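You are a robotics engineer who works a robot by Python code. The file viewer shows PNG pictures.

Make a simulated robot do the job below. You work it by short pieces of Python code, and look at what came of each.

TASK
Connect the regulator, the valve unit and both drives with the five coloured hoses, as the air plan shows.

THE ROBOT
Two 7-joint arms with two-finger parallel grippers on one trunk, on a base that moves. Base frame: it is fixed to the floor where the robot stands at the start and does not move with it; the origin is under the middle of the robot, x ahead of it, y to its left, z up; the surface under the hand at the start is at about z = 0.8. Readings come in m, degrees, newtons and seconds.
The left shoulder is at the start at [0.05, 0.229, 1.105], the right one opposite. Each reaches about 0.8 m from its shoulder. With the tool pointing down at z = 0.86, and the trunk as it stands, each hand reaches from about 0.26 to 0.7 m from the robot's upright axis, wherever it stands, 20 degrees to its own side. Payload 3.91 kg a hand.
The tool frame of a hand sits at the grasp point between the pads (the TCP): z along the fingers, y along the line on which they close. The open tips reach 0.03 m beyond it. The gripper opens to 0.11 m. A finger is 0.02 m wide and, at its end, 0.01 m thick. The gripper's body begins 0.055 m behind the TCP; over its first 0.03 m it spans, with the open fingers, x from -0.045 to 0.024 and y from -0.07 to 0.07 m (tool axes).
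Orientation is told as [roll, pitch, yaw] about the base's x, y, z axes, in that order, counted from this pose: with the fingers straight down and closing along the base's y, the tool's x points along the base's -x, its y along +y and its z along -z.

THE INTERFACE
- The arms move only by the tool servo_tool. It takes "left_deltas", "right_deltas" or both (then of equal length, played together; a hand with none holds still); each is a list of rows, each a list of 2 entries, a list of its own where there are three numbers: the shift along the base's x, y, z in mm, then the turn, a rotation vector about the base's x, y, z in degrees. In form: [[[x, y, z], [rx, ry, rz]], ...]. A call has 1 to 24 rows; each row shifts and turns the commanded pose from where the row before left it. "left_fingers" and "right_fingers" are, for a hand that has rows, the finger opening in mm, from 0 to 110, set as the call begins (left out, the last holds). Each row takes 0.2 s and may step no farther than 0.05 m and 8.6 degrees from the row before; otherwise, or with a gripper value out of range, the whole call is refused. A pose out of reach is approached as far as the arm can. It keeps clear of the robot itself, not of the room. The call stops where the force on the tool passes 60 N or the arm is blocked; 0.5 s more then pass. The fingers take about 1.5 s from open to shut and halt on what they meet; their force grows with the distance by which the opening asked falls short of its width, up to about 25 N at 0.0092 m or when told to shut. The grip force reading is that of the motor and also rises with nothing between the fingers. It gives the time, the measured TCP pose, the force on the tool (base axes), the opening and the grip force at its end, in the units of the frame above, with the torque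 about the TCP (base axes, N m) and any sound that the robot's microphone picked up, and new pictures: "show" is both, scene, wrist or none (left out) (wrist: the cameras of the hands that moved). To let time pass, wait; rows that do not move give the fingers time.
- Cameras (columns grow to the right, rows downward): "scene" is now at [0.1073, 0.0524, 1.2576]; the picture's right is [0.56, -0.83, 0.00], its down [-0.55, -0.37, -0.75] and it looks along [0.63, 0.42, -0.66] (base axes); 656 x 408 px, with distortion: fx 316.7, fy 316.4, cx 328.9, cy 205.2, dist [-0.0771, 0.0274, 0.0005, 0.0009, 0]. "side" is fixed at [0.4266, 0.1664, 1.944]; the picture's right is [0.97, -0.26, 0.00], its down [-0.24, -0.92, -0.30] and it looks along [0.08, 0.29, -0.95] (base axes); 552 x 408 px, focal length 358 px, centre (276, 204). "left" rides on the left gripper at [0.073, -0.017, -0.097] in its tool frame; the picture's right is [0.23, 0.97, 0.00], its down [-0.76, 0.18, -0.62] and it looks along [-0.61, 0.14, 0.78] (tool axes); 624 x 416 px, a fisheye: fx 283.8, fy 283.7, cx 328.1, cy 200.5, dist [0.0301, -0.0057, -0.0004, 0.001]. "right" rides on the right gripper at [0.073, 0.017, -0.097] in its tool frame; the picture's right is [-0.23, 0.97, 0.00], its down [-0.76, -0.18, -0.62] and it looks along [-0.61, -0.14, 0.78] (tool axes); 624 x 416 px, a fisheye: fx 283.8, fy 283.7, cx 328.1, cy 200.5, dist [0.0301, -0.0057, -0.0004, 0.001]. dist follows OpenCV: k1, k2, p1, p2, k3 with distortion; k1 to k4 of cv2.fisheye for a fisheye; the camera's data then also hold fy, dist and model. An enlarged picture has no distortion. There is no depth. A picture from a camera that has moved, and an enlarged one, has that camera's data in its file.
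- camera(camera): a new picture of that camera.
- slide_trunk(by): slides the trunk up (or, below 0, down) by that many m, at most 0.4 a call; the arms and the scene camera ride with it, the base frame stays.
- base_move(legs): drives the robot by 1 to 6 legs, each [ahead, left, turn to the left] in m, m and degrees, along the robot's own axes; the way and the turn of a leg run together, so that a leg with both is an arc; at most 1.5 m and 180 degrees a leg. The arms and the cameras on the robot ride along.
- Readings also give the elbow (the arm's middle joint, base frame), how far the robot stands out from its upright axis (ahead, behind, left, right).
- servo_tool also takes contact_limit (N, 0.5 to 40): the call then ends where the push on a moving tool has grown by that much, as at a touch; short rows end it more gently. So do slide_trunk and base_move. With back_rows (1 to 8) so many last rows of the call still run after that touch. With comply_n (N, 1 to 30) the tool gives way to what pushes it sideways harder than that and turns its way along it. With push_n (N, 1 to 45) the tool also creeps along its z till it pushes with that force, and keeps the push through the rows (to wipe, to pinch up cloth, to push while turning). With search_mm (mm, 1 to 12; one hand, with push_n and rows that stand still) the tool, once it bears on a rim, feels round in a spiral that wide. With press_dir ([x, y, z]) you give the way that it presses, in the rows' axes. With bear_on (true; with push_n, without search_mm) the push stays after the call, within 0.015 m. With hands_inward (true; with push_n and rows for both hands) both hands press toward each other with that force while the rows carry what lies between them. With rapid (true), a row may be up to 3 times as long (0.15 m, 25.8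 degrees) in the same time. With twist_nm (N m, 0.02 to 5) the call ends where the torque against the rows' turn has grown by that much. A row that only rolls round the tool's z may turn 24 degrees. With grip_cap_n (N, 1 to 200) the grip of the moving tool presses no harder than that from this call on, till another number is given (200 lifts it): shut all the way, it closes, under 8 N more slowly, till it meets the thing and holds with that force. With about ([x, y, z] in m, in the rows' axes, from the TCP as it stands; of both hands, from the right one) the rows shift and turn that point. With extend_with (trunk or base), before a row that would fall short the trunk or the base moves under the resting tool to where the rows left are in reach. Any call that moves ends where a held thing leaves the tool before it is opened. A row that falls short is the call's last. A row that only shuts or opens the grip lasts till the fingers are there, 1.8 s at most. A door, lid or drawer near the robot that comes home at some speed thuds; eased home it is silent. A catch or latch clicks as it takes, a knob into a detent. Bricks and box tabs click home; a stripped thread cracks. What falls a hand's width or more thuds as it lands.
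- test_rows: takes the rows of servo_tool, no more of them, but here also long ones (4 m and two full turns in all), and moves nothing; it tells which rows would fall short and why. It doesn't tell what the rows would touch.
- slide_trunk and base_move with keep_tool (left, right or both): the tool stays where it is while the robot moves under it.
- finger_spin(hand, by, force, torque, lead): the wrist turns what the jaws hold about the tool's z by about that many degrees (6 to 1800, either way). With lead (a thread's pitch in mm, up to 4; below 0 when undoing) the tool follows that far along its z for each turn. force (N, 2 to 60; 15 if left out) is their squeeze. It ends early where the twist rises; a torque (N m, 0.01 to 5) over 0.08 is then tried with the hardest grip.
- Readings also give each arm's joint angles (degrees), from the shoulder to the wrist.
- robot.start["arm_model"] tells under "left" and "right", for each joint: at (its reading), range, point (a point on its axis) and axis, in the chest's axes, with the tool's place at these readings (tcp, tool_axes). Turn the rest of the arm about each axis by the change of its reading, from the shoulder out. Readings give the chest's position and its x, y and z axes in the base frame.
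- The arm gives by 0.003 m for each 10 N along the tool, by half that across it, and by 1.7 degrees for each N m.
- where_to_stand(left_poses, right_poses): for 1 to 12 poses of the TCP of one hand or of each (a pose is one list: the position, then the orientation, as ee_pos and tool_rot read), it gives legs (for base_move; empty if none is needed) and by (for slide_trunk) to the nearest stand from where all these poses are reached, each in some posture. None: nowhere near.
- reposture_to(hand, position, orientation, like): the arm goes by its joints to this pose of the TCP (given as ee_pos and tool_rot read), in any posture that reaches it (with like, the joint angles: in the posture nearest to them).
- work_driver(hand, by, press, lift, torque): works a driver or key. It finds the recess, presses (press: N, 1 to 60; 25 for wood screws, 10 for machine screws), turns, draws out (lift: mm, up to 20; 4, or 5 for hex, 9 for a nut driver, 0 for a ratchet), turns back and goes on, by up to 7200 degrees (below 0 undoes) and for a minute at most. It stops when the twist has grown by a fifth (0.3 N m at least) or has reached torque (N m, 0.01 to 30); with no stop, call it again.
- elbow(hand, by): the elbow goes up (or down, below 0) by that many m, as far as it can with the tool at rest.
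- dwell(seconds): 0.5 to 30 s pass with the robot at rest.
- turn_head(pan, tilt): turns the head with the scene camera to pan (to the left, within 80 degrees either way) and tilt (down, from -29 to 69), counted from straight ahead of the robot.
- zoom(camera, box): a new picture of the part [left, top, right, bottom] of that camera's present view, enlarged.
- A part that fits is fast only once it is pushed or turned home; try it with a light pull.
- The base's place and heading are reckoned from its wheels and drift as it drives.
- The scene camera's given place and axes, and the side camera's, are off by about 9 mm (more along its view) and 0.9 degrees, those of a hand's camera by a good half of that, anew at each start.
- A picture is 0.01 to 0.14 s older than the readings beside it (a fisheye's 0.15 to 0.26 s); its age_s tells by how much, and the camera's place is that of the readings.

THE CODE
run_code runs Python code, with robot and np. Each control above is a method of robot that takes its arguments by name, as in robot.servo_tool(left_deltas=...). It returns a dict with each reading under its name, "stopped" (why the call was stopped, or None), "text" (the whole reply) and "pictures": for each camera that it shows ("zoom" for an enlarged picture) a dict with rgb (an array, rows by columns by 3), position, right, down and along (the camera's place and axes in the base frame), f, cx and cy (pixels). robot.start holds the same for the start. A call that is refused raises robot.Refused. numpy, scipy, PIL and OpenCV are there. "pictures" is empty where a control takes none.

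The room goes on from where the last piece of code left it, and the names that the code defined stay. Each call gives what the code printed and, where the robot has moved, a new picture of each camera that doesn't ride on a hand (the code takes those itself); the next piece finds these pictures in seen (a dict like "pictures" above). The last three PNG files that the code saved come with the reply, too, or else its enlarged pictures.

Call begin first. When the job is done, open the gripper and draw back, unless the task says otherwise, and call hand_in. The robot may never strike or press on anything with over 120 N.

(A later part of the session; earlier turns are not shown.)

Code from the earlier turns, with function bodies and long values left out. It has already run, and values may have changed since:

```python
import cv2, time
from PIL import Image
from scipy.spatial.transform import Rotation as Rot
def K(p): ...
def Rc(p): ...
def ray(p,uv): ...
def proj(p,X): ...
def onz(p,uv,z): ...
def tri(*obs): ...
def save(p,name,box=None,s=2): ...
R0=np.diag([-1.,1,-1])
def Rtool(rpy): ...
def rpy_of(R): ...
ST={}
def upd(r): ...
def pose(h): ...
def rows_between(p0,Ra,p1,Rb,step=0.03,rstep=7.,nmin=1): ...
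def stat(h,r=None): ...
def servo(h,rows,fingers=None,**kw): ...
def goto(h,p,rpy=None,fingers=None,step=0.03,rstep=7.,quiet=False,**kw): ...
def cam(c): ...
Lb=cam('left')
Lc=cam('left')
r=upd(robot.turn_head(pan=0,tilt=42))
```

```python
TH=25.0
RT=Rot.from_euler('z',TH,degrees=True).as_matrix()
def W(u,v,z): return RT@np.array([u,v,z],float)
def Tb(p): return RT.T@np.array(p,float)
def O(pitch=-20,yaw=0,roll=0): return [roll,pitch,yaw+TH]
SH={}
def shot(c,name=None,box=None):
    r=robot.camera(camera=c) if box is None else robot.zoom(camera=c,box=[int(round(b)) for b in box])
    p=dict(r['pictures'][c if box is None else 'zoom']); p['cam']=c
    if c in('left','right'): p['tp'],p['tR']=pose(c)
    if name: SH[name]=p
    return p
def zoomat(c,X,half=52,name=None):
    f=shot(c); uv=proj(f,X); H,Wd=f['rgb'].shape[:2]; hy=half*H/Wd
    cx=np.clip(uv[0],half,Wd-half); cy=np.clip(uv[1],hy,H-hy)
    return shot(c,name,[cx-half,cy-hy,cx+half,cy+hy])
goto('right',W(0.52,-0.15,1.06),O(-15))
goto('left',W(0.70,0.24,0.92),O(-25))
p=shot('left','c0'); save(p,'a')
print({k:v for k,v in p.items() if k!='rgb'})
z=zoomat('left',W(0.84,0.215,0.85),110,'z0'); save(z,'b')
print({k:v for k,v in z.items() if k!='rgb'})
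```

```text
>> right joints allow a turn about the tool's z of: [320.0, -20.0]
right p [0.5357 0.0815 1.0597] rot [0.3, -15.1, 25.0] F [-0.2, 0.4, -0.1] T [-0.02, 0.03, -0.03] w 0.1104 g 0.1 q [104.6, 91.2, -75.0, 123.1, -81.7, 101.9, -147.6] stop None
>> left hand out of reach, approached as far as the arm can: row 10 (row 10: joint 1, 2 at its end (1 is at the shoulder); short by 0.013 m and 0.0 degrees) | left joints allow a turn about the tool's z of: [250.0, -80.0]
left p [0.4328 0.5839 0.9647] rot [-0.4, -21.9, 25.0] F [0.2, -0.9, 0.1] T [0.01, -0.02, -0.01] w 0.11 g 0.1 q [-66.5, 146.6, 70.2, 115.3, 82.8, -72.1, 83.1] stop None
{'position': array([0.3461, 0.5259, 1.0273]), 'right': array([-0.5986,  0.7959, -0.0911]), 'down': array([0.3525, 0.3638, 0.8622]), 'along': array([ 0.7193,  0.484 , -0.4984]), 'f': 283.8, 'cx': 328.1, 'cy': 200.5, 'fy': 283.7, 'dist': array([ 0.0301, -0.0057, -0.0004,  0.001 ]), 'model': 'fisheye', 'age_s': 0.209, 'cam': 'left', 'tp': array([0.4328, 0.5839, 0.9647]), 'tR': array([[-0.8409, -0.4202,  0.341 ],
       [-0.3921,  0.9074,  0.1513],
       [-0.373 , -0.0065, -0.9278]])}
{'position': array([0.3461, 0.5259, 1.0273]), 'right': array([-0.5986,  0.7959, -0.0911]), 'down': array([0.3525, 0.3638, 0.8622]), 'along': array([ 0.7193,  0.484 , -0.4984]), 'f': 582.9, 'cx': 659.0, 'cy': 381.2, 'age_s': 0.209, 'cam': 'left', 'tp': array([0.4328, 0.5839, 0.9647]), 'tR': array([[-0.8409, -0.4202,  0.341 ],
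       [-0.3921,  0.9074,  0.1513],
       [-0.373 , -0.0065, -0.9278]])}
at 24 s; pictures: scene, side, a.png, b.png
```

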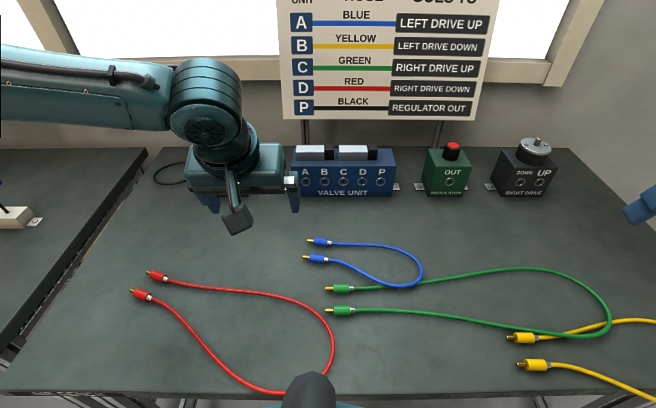

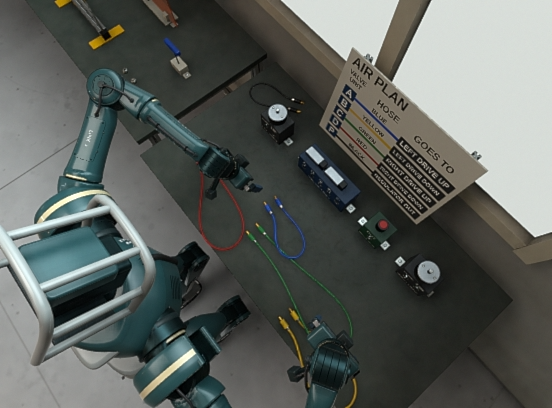

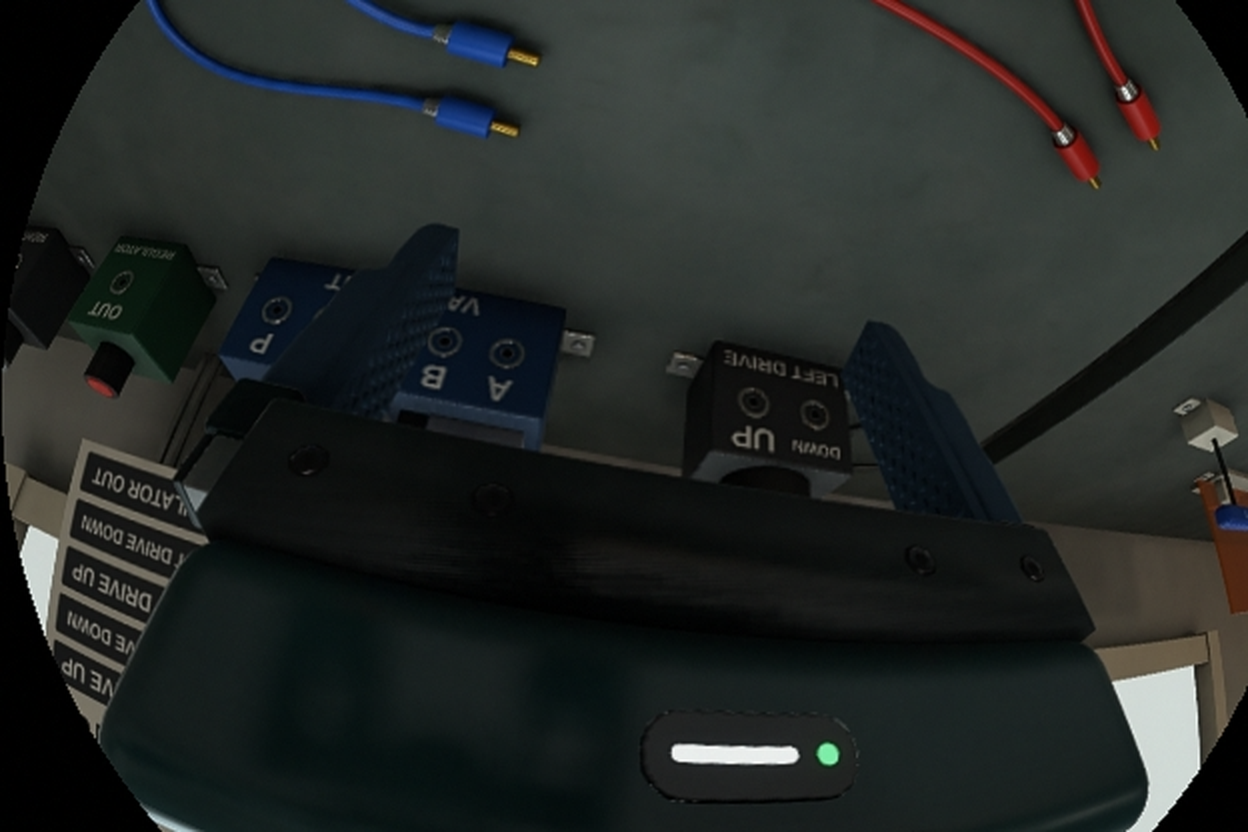

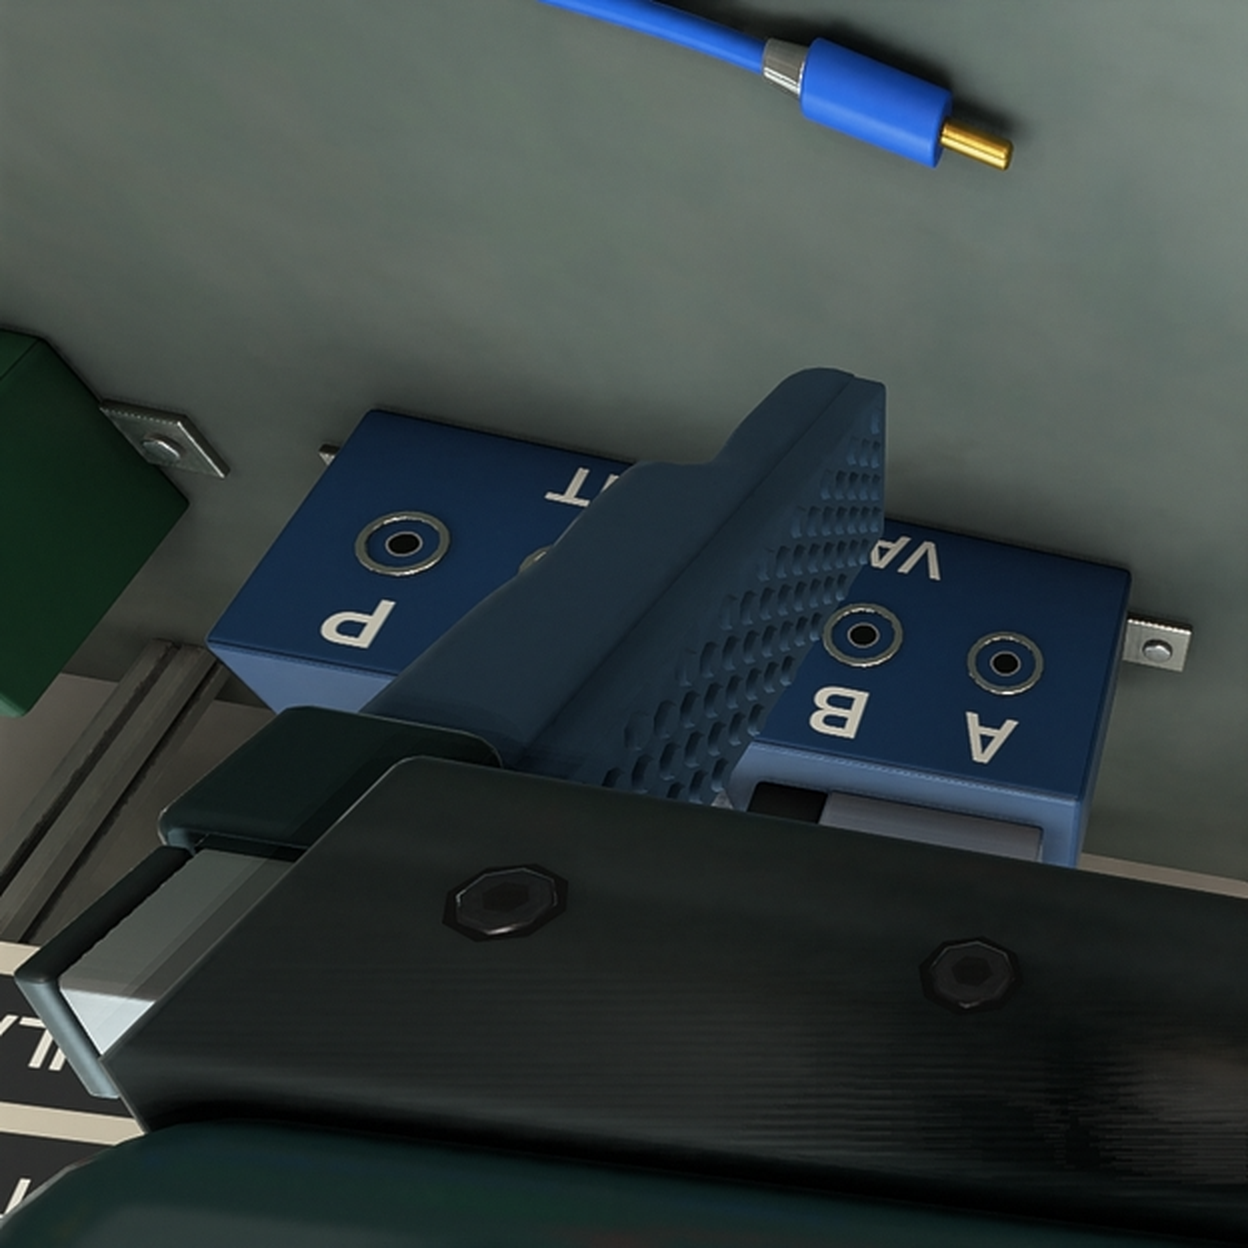

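```python
from scipy.optimize import least_squares
AM=robot.start['arm_model']
def fk_local(h,q,pts=False):
    m=AM[h]; R=np.eye(3); t=np.zeros(3); P=[]
    for i in range(7):
        a=np.array(m['axis'][i]); a=a/np.linalg.norm(a); c=np.array(m['point'][i]); P.append(R@c+t)
        Ri=Rot.from_rotvec(a*np.radians(q[i]-m['at'][i])).as_matrix()
        t=R@(c-Ri@c)+t; R=R@Ri
    p=R@np.array(m['tcp'])+t; Rt=R@np.array(m['tool_axes']).T
    return (p,Rt,np.array(P)) if pts else (p,Rt)
def chest(): return np.array(ST['chest position']),np.array(ST['chest axes']).T
def fk(h,q,ch=None):
    c,Rch=ch or chest(); p,R,P=fk_local(h,q,True); return c+Rch@p,Rch@R,P@Rch.T+c
def ik(h,p,R,q0,ch=None,wm=0.002):
    c,Rch=ch or chest(); pl=Rch.T@(np.array(p)-c); Rl=Rch.T@R; rg=np.array(AM[h]['range']); mid=rg.mean(1); hw=(rg[:,1]-rg[:,0])/2
    def f(q):
        a,b=fk_local(h,q); return np.r_[(a-pl)*10,Rot.from_matrix(b@Rl.T).as_rotvec()*2,wm*10*((q-mid)/hw)**3]
    s=least_squares(f,np.clip(q0,rg[:,0]+.1,rg[:,1]-.1),bounds=(rg[:,0],rg[:,1]),x_scale=50,max_nfev=60)
    q=s.x; return q,np.linalg.norm(s.fun[:3])/10,np.degrees(np.linalg.norm(s.fun[3:6])/2),np.min(np.minimum(q-rg[:,0],rg[:,1]-q))
for h in('left','right'):
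    p,R,P=fk(h,ST[h+'_joint angles']); print(p,pose(h)[0],rpy_of(R),P[3])
qL=np.array([80,45,-60,80,80,-70,60.]); qL2=np.array([80,45,60,80,80,-70,60.]); qR=np.array([90,45,-70,80,-80,80,-100.])
tests={'A':(W(0.80,0.29,0.87),O(-20)),'LD':(W(0.80,0.50,0.87),O(-20)),'P':(W(0.80,0.14,0.87),O(-20)),'OUT':(W(0.80,-0.01,0.87),O(-20)),'RU':(W(0.80,-0.21,0.87),O(-20)),'blue':(W(0.69,0.26,0.83),O(-20,90)),'green':(W(0.58,0.21,0.83),O(-20,90)),'red':(W(0.60,0.55,0.83),O(-20,65)),'yel':(W(0.48,-0.05,0.83),O(-20,90))}
for n,(p,o) in tests.items():
    for h,q0 in(('left',qL),('left',qL2),('right',qR)):
        q,e,er,m=ik(h,p,Rtool(o),q0); print(n,h,q.round(0),'err %.3f %.1f margin %.0f'%(e,er,m),Tb(fk(h,q)[2][3]).round(2))
```

```text
[0.4331 0.5848 0.9643] [0.4328 0.5839 0.9647] [ -0.36   -22.0604  24.8377] [0.1729 0.7753 1.2061]
[0.5347 0.0827 1.0598] [0.5328 0.0834 1.0596] [ -0.001  -15.1075  25.0269] [ 0.3393 -0.1637  1.1132]
A left [ 82.  12. -88.  64.  66. -76.  55.] err 0.000 0.0 margin 35 [0.54 0.52 1.06]
A left [ 82.  12. -88.  64.  66. -76.  55.] err 0.000 0.0 margin 35 [0.54 0.52 1.06]
A right [  87.   -6.  -97.   46. -104.   71. -124.] err 0.000 0.0 margin 17 [0.54 0.07 1.09]
LD left [ 78.  40. -81.  76.  69. -73.  38.] err 0.000 0.0 margin 42 [0.48 0.66 1.06]
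LD left [ 70.  38. -67.  76.  61. -79.  35.] err 0.000 0.0 margin 36 [0.48 0.65 1.02]
LD right [  81.  -23.  -90.   36. -116.   60. -117.] err 0.066 15.4 margin 0 [0.51 0.16 1.06]
P left [ 82. -22. -83.  22.  64. -73.  48.] err 0.000 0.0 margin 1 [0.51 0.34 1.07]
P left [ 82. -22. -83.  22.  64. -73.  48.] err 0.000 0.0 margin 1 [0.51 0.34 1.07]
P right [  89.   20.  -99.   70. -104.   68. -126.] err 0.000 0.0 margin 43 [ 0.53 -0.07  1.1 ]
OUT left [ 82. -23. -90.  36.  64. -60.  63.] err 0.066 15.4 margin 0 [0.51 0.33 1.06]
OUT left [ 82. -23. -90.  36.  64. -60.  63.] err 0.066 15.4 margin 0 [0.51 0.33 1.06]
OUT right [  87.   39.  -96.   75. -102.   66. -141.] err 0.000 0.0 margin 31 [ 0.48 -0.16  1.09]
RU left [ 78. -23. -90.  45.  57. -44.  73.] err 0.191 34.8 margin 0 [0.5  0.33 1.05]
RU left [ 78. -23. -90.  45.  57. -44.  73.] err 0.191 34.8 margin 0 [0.5  0.33 1.05]
RU right [  87.   52.  -97.   58.  -90.   61. -172.] err 0.003 1.4 margin 0 [ 0.43 -0.21  1.09]
blue left [  86.   -1. -103.   61.   84.  -94.  154.] err 0.000 0.0 margin 18 [0.54 0.45 1.08]
blue left [  86.   -1. -103.   61.   84.  -94.  154.] err 0.000 0.0 margin 18 [0.54 0.45 1.08]
blue right [ 112.    5. -140.   96.  -90.   19. -172.] err 0.024 16.7 margin 0 [0.52 0.   1.2 ]
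green left [  69.   -3.  -84.   81.   66. -113.  172.] err 0.000 0.0 margin 0 [0.52 0.44 1.  ]
green left [  69.   -3.  -84.   81.   66. -113.  172.] err 0.000 0.0 margin 0 [0.52 0.44 1.  ]
green right [ 120.   10. -146.  116.  -90.   14. -172.] err 0.010 6.8 margin 0 [ 0.5  -0.03  1.24]
red left [ 78.  60. -95. 117.  61. -91. 125.] err 0.000 0.0 margin 24 [0.4  0.73 1.07]
red left [ 61.  59. -75. 117.  56. -98. 121.] err 0.000 0.0 margin 17 [0.39 0.73 1.03]
red right [  73.  -23.  -90.   58. -113.   62. -163.] err 0.025 6.0 margin 0 [0.5  0.16 1.02]
yel left [ 65. -23. -84.  69.  64. -94. 172.] err 0.081 23.6 margin 0 [0.48 0.34 0.99]
yel left [ 65. -23. -84.  69.  64. -94. 172.] err 0.081 23.6 margin 0 [0.48 0.34 0.99]
yel right [ 114.   66. -147.  143. -127.   54. -172.] err 0.061 21.9 margin 0 [ 0.36 -0.26  1.14]
at 24 s; pictures: none, as the robot has not moved
```

```python
def repost(h,p,o,q0):
    q,e,er,m=ik(h,p,Rtool(o),q0); print('ik',q.round(0),e,er,m)
    r=upd(robot.reposture_to(hand=h,position=list(map(float,p)),orientation=list(map(float,o)),like=q.tolist())); stat(h); return r
goto('left',W(0.60,0.50,1.05),O(-25))
repost('left',W(0.62,0.45,1.05),O(-25),qL)
qR=np.array([90,45,-90,80,90,-80,60.])
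repost('right',W(0.58,-0.12,1.05),O(-25),qR)
```

```text
>> left joints allow a turn about the tool's z of: [230.0, -110.0]
left p [0.3328 0.7071 1.0503] rot [-0.2, -24.9, 24.8] F [0.1, -1.2, 0.3] T [0.0, 0.01, 0.01] w 0.11 g 0.1 q [-43.0, 115.9, 61.8, 126.3, 93.1, -77.8, 59.8] stop None
ik [114.  55. -94. 122.  87. -87.  68.] 7.1411246670862414e-06 0.001875251059440047 21.541526295910558
left p [0.3725 0.6704 1.05  ] rot [-0.2, -24.9, 25.3] F [-0.1, -0.9, 0.3] T [-0.02, 0.0, 0.0] w 0.11 g 0.0 q [111.3, 55.4, -89.9, 122.1, 86.8, -88.7, 67.4] stop None
ik [ 97.  84. -72. 123.  88. -91.  38.] 7.891938893046371e-06 0.002655728875497098 21.071955000987273
right p [0.5771 0.1361 1.0487] rot [0.1, -25.0, 25.0] F [-0.3, -0.6, 0.3] T [-0.01, 0.0, 0.0] w 0.1104 g 0.0 q [103.0, 84.4, -77.9, 122.6, 89.4, -90.6, 37.6] stop None
at 37 s; pictures: scene, side
```

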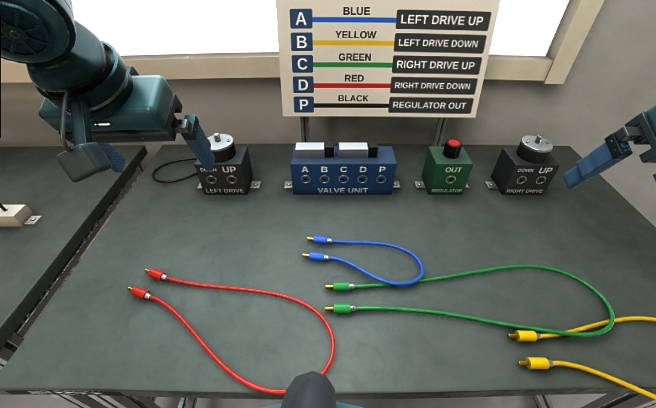

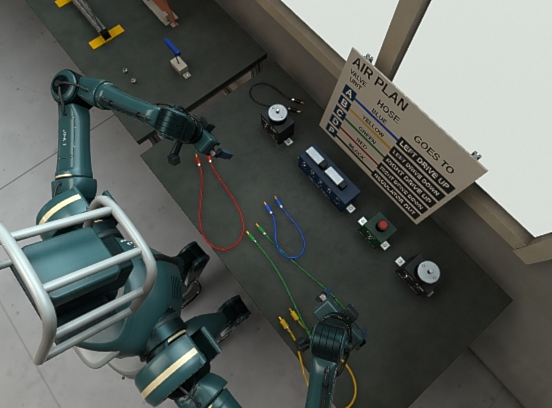

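```python
def onplane(p,uv,n,d0):
    o,d=ray(p,uv); return o+d*(d0-n@o)/(n@d)
U=RT[:,0]; V=RT[:,1]; Z=np.array([0,0,1.])
S1=seen['scene']
px={'LD':(212,180),'LU':(232,180),'A':(306,179),'B':(324,179),'C':(343,179),'D':(362,179),'P':(381,179),'OUT':(451,179),'RD':(521,179),'RU':(540,179)}
print(Tb(onz(S1,(292,194),0.8)),Tb(onz(S1,(392,194),0.8)))
SK={k:onplane(S1,v,U,0.842) for k,v in px.items()}
for k in SK: print(k,Tb(SK[k]))
def rectify(p,X,half=0.022,res=0.0002,e1=None,e2=None):
    e1=-V if e1 is None else e1; e2=-Z if e2 is None else e2
    n=int(half/res); g=np.arange(-n,n+1)*res; a,b=np.meshgrid(g,g)
    P=X+a[...,None]*e1+b[...,None]*e2
    c=(P.reshape(-1,3)-p['position'])@Rc(p)
    if p.get('model'): uv=proj(p,P.reshape(-1,3))
    else: uv=np.c_[c[:,0]/c[:,2]*p['f']+p['cx'],c[:,1]/c[:,2]*p['f']+p['cy']]
    uv=uv.reshape(2*n+1,2*n+1,2).astype(np.float32)
    return cv2.remap(p['rgb'],uv[...,0],uv[...,1],cv2.INTER_LINEAR)
def mosaic(ims,name,cols=5,s=1):
    h=max(i.shape[0] for i in ims); w=max(i.shape[1] for i in ims); rows=(len(ims)+cols-1)//cols
    M=np.zeros((rows*h,min(cols,len(ims))*w,3),np.uint8)
    for k,i in enumerate(ims): M[k//cols*h:k//cols*h+i.shape[0],k%cols*w:k%cols*w+i.shape[1]]=i
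    Image.fromarray(M).resize((int(M.shape[1]*s),int(M.shape[0]*s))).save(name+'.png')
goto('left',W(0.76,0.37,0.90),O(-25))
ims=[]
for k in('LD','LU','A','B','C'):
    z=zoomat('left',SK[k],52,'t'+k); ims.append(rectify(z,SK[k]))
mosaic(ims,'a'); save(SH['tA'],'b',s=1.5); save(shot('left'),'c')
```

```text
[0.8408 0.3252 0.8   ] [0.8394 0.1039 0.8   ]
LD [0.842  0.4949 0.8397]
LU [0.842  0.4514 0.8392]
A [0.842  0.2923 0.8405]
B [0.842  0.254  0.8403]
C [0.842  0.2135 0.8401]
D [0.842  0.173  0.8399]
P [0.842  0.1323 0.8398]
OUT [ 0.842  -0.0197  0.8396]
RD [ 0.842  -0.1769  0.8399]
RU [ 0.842  -0.2206  0.8401]
>> left joints allow a turn about the tool's z of: [240.0, -110.0]
left p [0.5316 0.656  0.9003] rot [0.4, -25.0, 24.6] F [-0.8, 0.0, 0.4] T [0.0, -0.02, -0.01] w 0.11 g 0.0 q [92.6, 30.8, -99.3, 90.4, 69.2, -70.4, 65.0] stop None
at 39 s; pictures: scene, side, a.png, b.png, c.png
```

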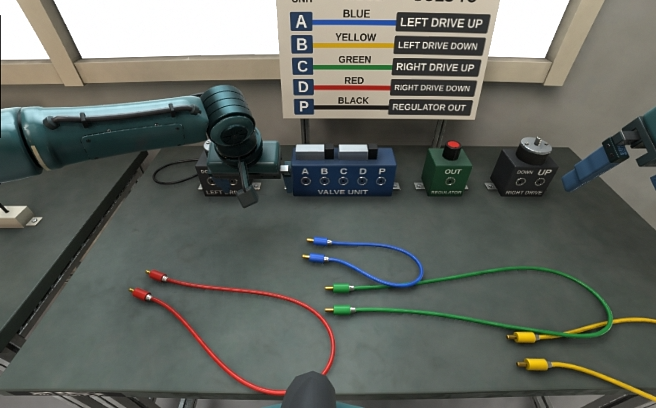

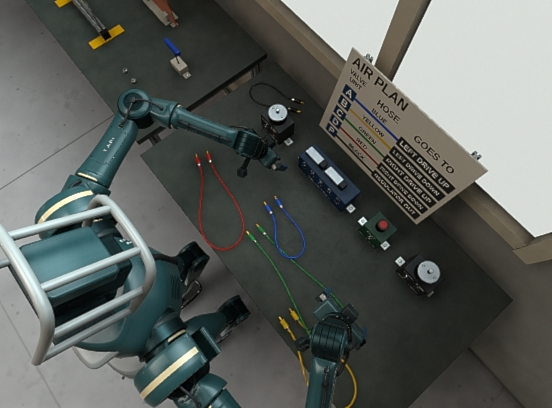

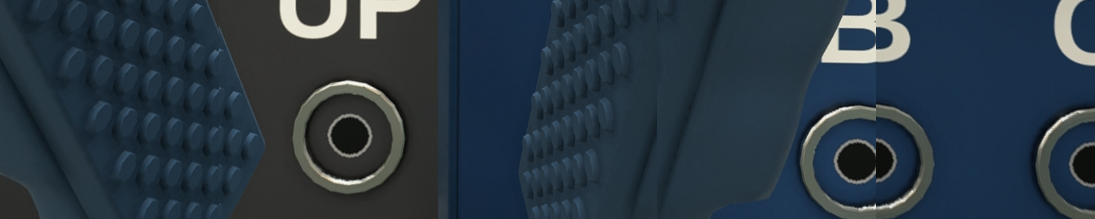

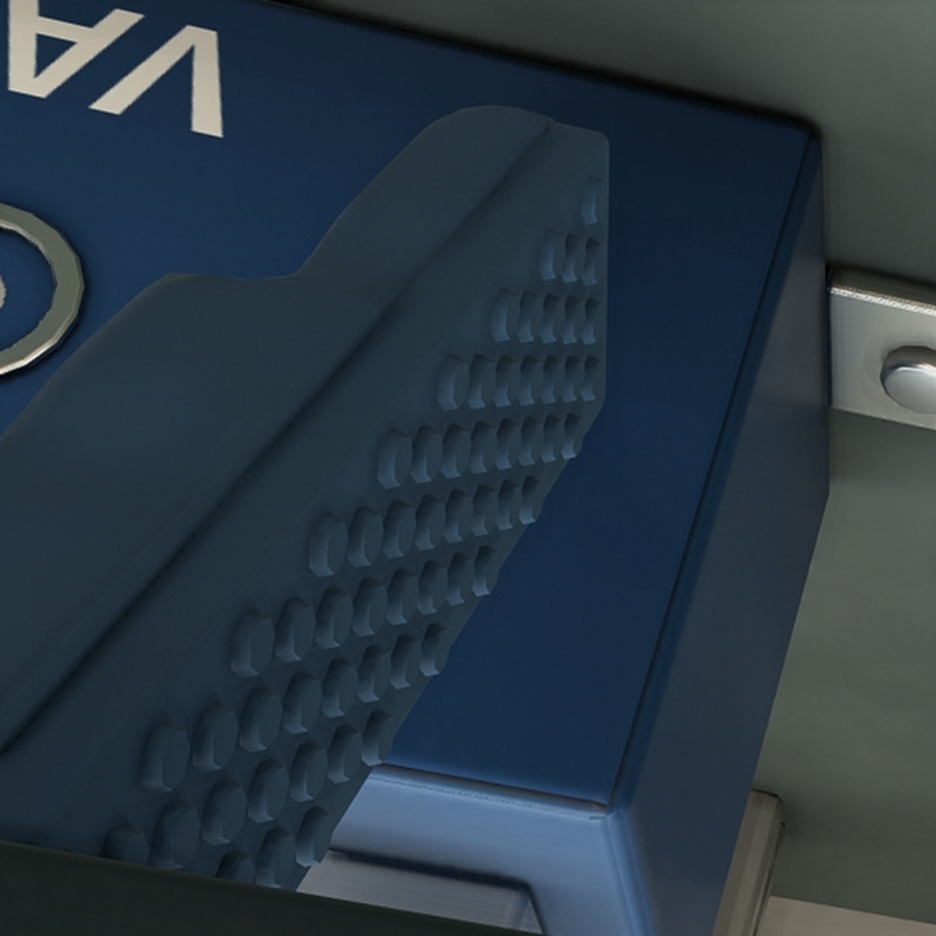

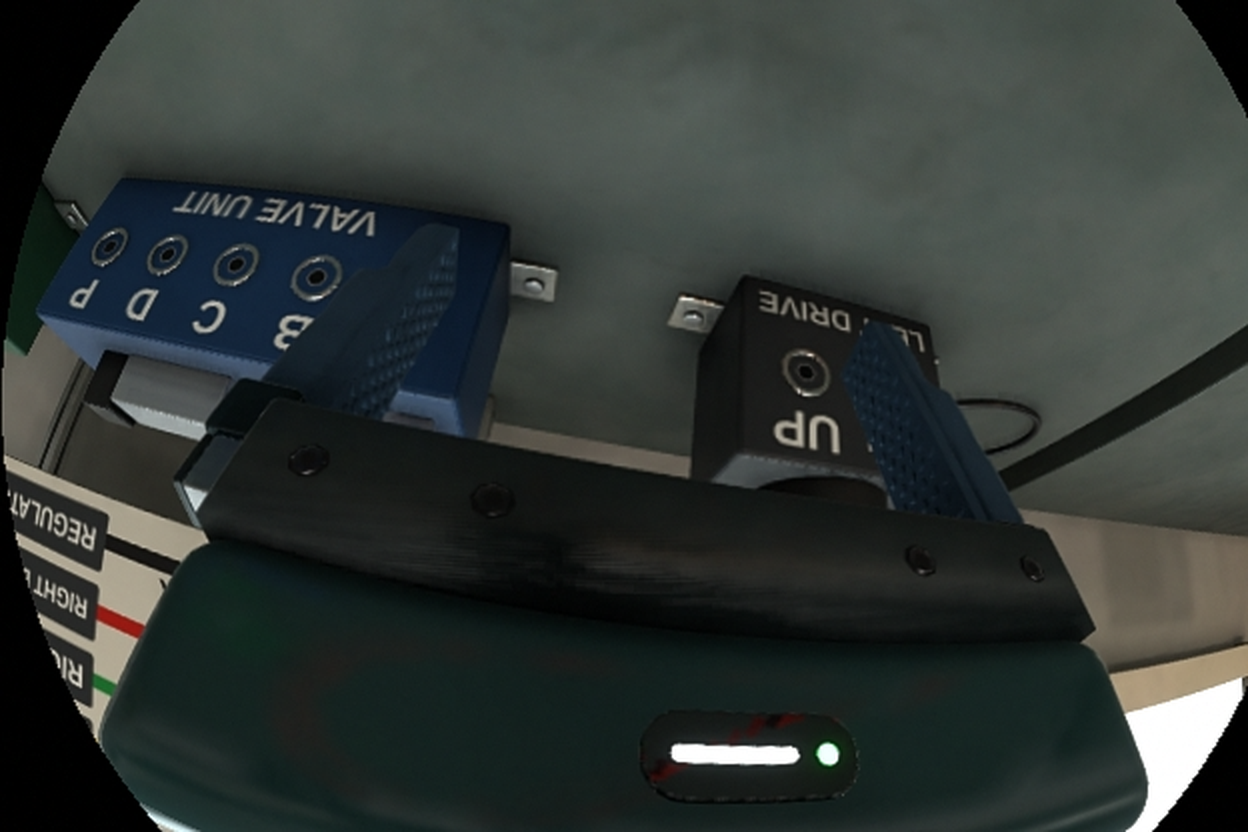

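```python
c1=shot('left','c1')
for k,a,b in(('B',(444,341),(317,277)),('P',(276,311),(109,247)),('LU',(753,403),(806,372))):
    X,e=tri((SH['c0'],np.array(a)/2),(c1,np.array(b)/2)); print(k,Tb(X),e)
def find_socket(p,X,half=0.02,res=0.0002,dbg=None):
    im=rectify(p,X,half,res); g=cv2.cvtColor(im,cv2.COLOR_RGB2GRAY).astype(np.float32); mx=im.max(2).astype(np.float32)
    n=im.shape[0]//2; best=None
    for sc in(0.85,0.92,1.0,1.08,1.16):
        m=int(0.0062*sc/res); yy,xx=np.mgrid[-m:m+1,-m:m+1]; rr=np.hypot(xx,yy)*res/sc
        T=np.where(rr<0.0034,0,np.where(rr<0.0042,1.0,0.3)).astype(np.float32); T=cv2.GaussianBlur(T,(0,0),1.2)
        c=cv2.matchTemplate(np.sqrt(mx),T,cv2.TM_CCOEFF_NORMED); _,v,_,l=cv2.minMaxLoc(c)
        if best is None or v>best[0]: best=(v,l[0]+m,l[1]+m,sc)
    v,x,y,sc=best
    # refine on the dark disc
    yy,xx=np.mgrid[:im.shape[0],:im.shape[1]]; rr=np.hypot(xx-x,yy-y)*res/sc
    dark=np.median(mx[rr<0.002]); lite=np.percentile(mx[(rr>0.0032)&(rr<0.0046)],75); th=dark+0.35*(lite-dark)
    nl,lab=cv2.connectedComponents(((mx<th)&(rr<0.0043)).astype(np.uint8),connectivity=4); M=lab==lab[y,x]
    if lab[y,x]>0: x,y=xx[M].mean(),yy[M].mean()
    dia=2*np.sqrt(M.sum()/np.pi)*res
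    P=X+(x-n)*res*(-V)+(y-n)*res*(-Z)
    if dbg is not None:
        im=im.copy(); cv2.drawMarker(im,(int(round(x)),int(round(y))),(255,0,0),cv2.MARKER_CROSS,10,1); cv2.putText(im,'%.2f %.1f'%(v,dia*1000),(3,14),0,0.45,(255,255,0),1); dbg.append(im)
    return proj(p,P),v,dia,P
```

```text
B [0.8375 0.2392 0.8349] [0.0018 0.0018]
P [0.8321 0.1179 0.8374] [0.0025 0.0025]
LU [0.8108 0.4316 0.8553] [0.0011 0.0011]
at 39 s; pictures: none, as the robot has not moved
```

```python
for k in SK:
    t=Tb(SK[k]); SK[k]=W(0.837,t[1]-0.014,0.837)
OBS=[]
def look_sockets(c,keys,dbg=None,tag=None,half=0.018,thr=0.62,cor=None):
    f=shot(c); out={}
    for k in keys:
        fc=cor(f) if cor else f
        uv=proj(fc,SK[k]); d=SK[k]-f['position']; ang=np.degrees(np.arccos(d@f['along']/np.linalg.norm(d)))
        H,Wd=f['rgb'].shape[:2]
        if not(25<uv[0]<Wd-25 and 20<uv[1]<H-20) or ang>58: continue
        if c!='scene':
            lim=(200+(uv[0]-140)*0.165) if c=='left' else (200+(624-uv[0]-110)*0.165)
            if uv[1]>lim+25: continue
        cx=np.clip(uv[0],52,Wd-52); cy=np.clip(uv[1],35,H-35)
        z=shot(c,None,[cx-52,cy-35,cx+52,cy+35]); zc=cor(z) if cor else z
        q,v,dia,P=find_socket(zc,SK[k],half,dbg=dbg)
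        if v>thr and 0.005<dia<0.009:
            o={'k':k,'c':c,'uv':q,'p':{a:b for a,b in z.items() if a!='rgb'},'v':v,'tag':tag,'P':P}; out[k]=o
    return out
import io,contextlib
def quiet(fn,*a,**k):
    with contextlib.redirect_stdout(io.StringIO()): return fn(*a,**k)
posesL=[((0.75,0.46,0.90),(-25,0,0)),((0.74,0.48,0.92),(-20,-30,0)),((0.74,0.40,0.90),(-30,30,0)),((0.70,0.38,0.96),(-10,0,12)),((0.75,0.34,0.90),(-25,-35,0)),((0.76,0.27,0.89),(-20,0,0)),((0.73,0.25,0.91),(-35,25,-10)),((0.66,0.30,0.93),(-30,-10,-12)),((0.77,0.30,0.93),(-5,-15,10)),((0.72,0.30,0.90),(-40,-15,15))]
dbg=[]
for i,(p,o) in enumerate(posesL):
    r=quiet(goto,'left',W(*p),O(*o)); 
    out=look_sockets('left',['LD','LU','A','B','C','D','P'],dbg,tag=('L',i)); OBS+=list(out.values())
    print(i,r['stopped'],Tb(pose('left')[0]),list(out),ST['left_joint angles'],ST['chest position'])
mosaic(dbg,'a',cols=10,s=0.8)
```

```text
0 None [0.7493 0.4607 0.9004] ['LD', 'LU', 'A', 'B', 'C'] [92.1, 45.2, -99.2, 96.2, 69.7, -67.0, 57.1] [0.0602, 0.302, 1.1074]
1 None [0.7394 0.4797 0.9189] ['LD', 'LU'] [93.0, 50.0, -95.7, 92.3, 86.8, -67.1, 13.8] [0.0604, 0.3017, 1.1067]
2 None [0.7402 0.399  0.9004] ['LD', 'LU', 'A'] [92.9, 29.7, -100.8, 94.3, 61.6, -83.9, 99.0] [0.0605, 0.3012, 1.1038]
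3 None [0.7001 0.3818 0.96  ] ['LD', 'LU', 'C', 'D', 'P'] [99.7, 27.6, -96.8, 90.8, 84.5, -94.0, 63.6] [0.0597, 0.3024, 1.1073]
4 None [0.7518 0.3394 0.9003] ['LD', 'LU', 'A', 'B', 'C', 'D'] [87.1, 33.1, -92.4, 89.6, 77.2, -62.6, 25.0] [0.0597, 0.3023, 1.1074]
5 None [0.757  0.2708 0.888 ] ['LD', 'LU', 'A', 'B', 'C', 'P'] [89.5, 13.2, -96.8, 75.7, 72.9, -74.8, 66.7] [0.0595, 0.3024, 1.1075]
6 None [0.7324 0.2507 0.9109] ['A', 'B', 'C', 'D', 'P'] [90.9, 12.3, -98.6, 90.4, 54.1, -81.1, 106.1] [0.0597, 0.3024, 1.1074]
7 None [0.6579 0.2988 0.9304] ['LD', 'A', 'B', 'C', 'D', 'P'] [93.7, 36.6, -96.9, 114.9, 65.5, -62.9, 72.3] [0.0599, 0.3017, 1.106]
8 None [0.7718 0.3002 0.9298] ['LU', 'A', 'B'] [95.8, 6.8, -99.0, 57.9, 88.2, -88.3, 36.8] [0.0598, 0.3018, 1.1061]
9 None [0.7198 0.2991 0.9014] ['LD', 'LU', 'A', 'B', 'P'] [97.6, 19.7, -110.7, 102.7, 48.9, -75.4, 86.1] [0.0598, 0.3019, 1.1059]
at 56 s; pictures: scene, side, a.png
```

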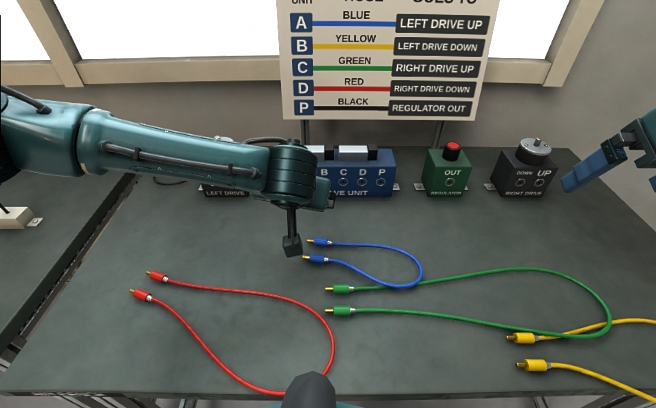

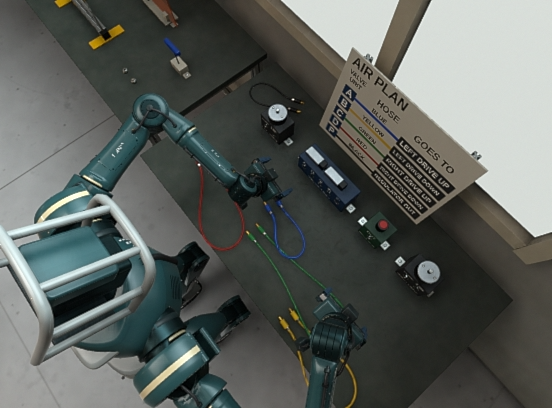

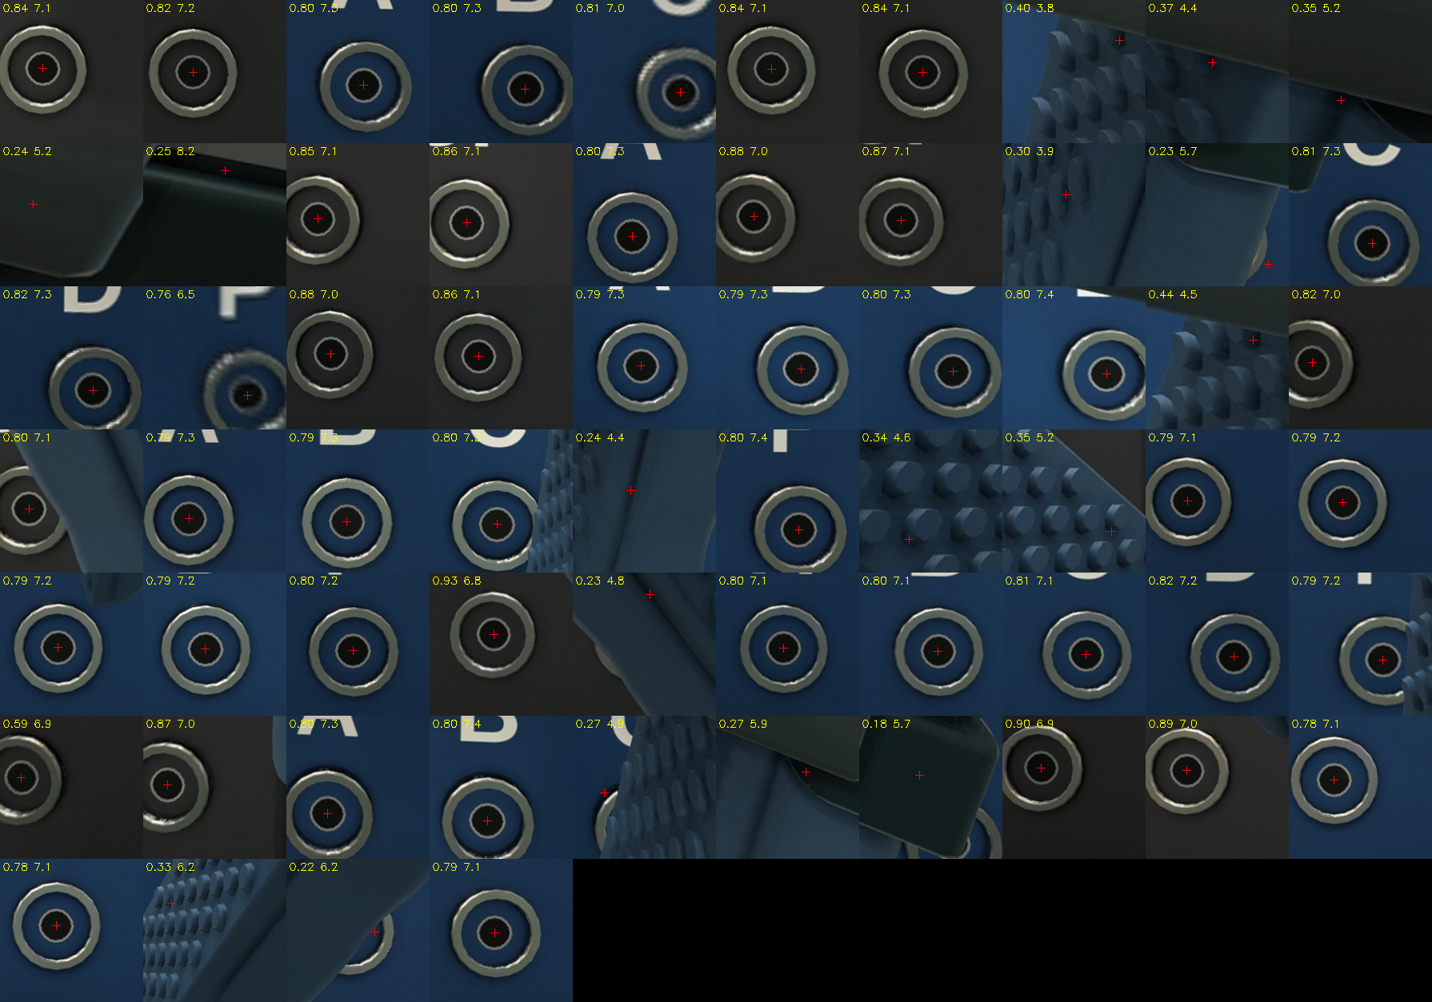

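```python
quiet(goto,'left',W(0.66,0.52,1.0),O(-20))
posesR=[((0.72,-0.15,0.93),(-25,0,0)),((0.74,-0.20,0.90),(-25,25,0)),((0.74,-0.12,0.90),(-30,-30,0)),((0.70,-0.09,0.96),(-10,0,-12)),((0.75,-0.03,0.90),(-25,35,0)),((0.74,0.02,0.90),(-20,-25,10)),((0.76,0.15,0.89),(-20,0,0)),((0.73,0.17,0.91),(-35,-25,10)),((0.66,0.12,0.93),(-30,10,12)),((0.76,0.10,0.93),(-5,20,-10)),((0.72,0.13,0.90),(-40,20,-15))]
dbg=[]
for i,(p,o) in enumerate(posesR):
    r=quiet(goto,'right',W(*p),O(*o)); 
    out=look_sockets('right',['A','B','C','D','P','OUT','RD','RU'],dbg,tag=('R',i),half=0.02); OBS+=list(out.values())
    print(i,r['stopped'],Tb(pose('right')[0]),list(out),ST['right_joint angles'])
mosaic(dbg,'a',cols=10,s=0.7)
quiet(goto,'right',W(0.62,-0.12,1.0),O(-20))
out=look_sockets('scene',list(SK),None,tag=('S',0),half=0.028); print(list(out)); OBS_S=list(out.values())
```

```text
0 None [ 0.7205 -0.1488  0.9295] ['RD', 'RU'] [82.9, 68.0, -83.2, 94.4, 76.2, -68.1, 27.7]
1 None [ 0.7394 -0.2002  0.9009] ['A', 'RU'] [79.3, 66.7, -80.8, 76.2, 93.3, -64.2, -17.9]
2 None [ 0.7412 -0.1203  0.8995] ['RD', 'RU'] [79.5, 58.2, -83.8, 95.6, 55.8, -76.4, 71.3]
3 None [ 0.6995 -0.0897  0.9609] ['D', 'RD', 'RU'] [91.9, 54.6, -85.2, 94.2, 76.2, -96.1, 38.3]
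4 None [ 0.75   -0.0295  0.8992] ['C', 'D', 'OUT', 'RD'] [78.8, 54.6, -80.7, 89.0, 83.8, -64.8, -1.3]
5 None [0.7387 0.019  0.9002] ['OUT', 'RD'] [79.5, 46.6, -81.3, 96.0, 66.4, -76.2, 73.2]
6 None [0.7629 0.1504 0.8903] ['D', 'P', 'OUT'] [83.8, 24.2, -87.3, 82.1, 67.5, -78.8, 59.1]
7 None [0.7281 0.17   0.91  ] ['C', 'D', 'P'] [82.5, 25.3, -88.1, 100.0, 47.1, -85.2, 97.9]
8 None [0.6587 0.1197 0.9281] ['P', 'OUT', 'RD', 'RU'] [82.7, 49.3, -84.7, 118.1, 66.3, -66.3, 58.2]
9 None [0.7609 0.1006 0.9303] ['P', 'OUT'] [92.3, 23.0, -91.6, 72.2, 81.1, -90.6, 29.3]
10 None [0.721  0.1298 0.9   ] ['D', 'P', 'OUT'] [86.4, 35.0, -97.8, 109.0, 41.2, -74.8, 68.7]
['LD', 'LU', 'A', 'B', 'C', 'D', 'P', 'OUT', 'RD']
at 80 s; pictures: scene, side, a.png
```

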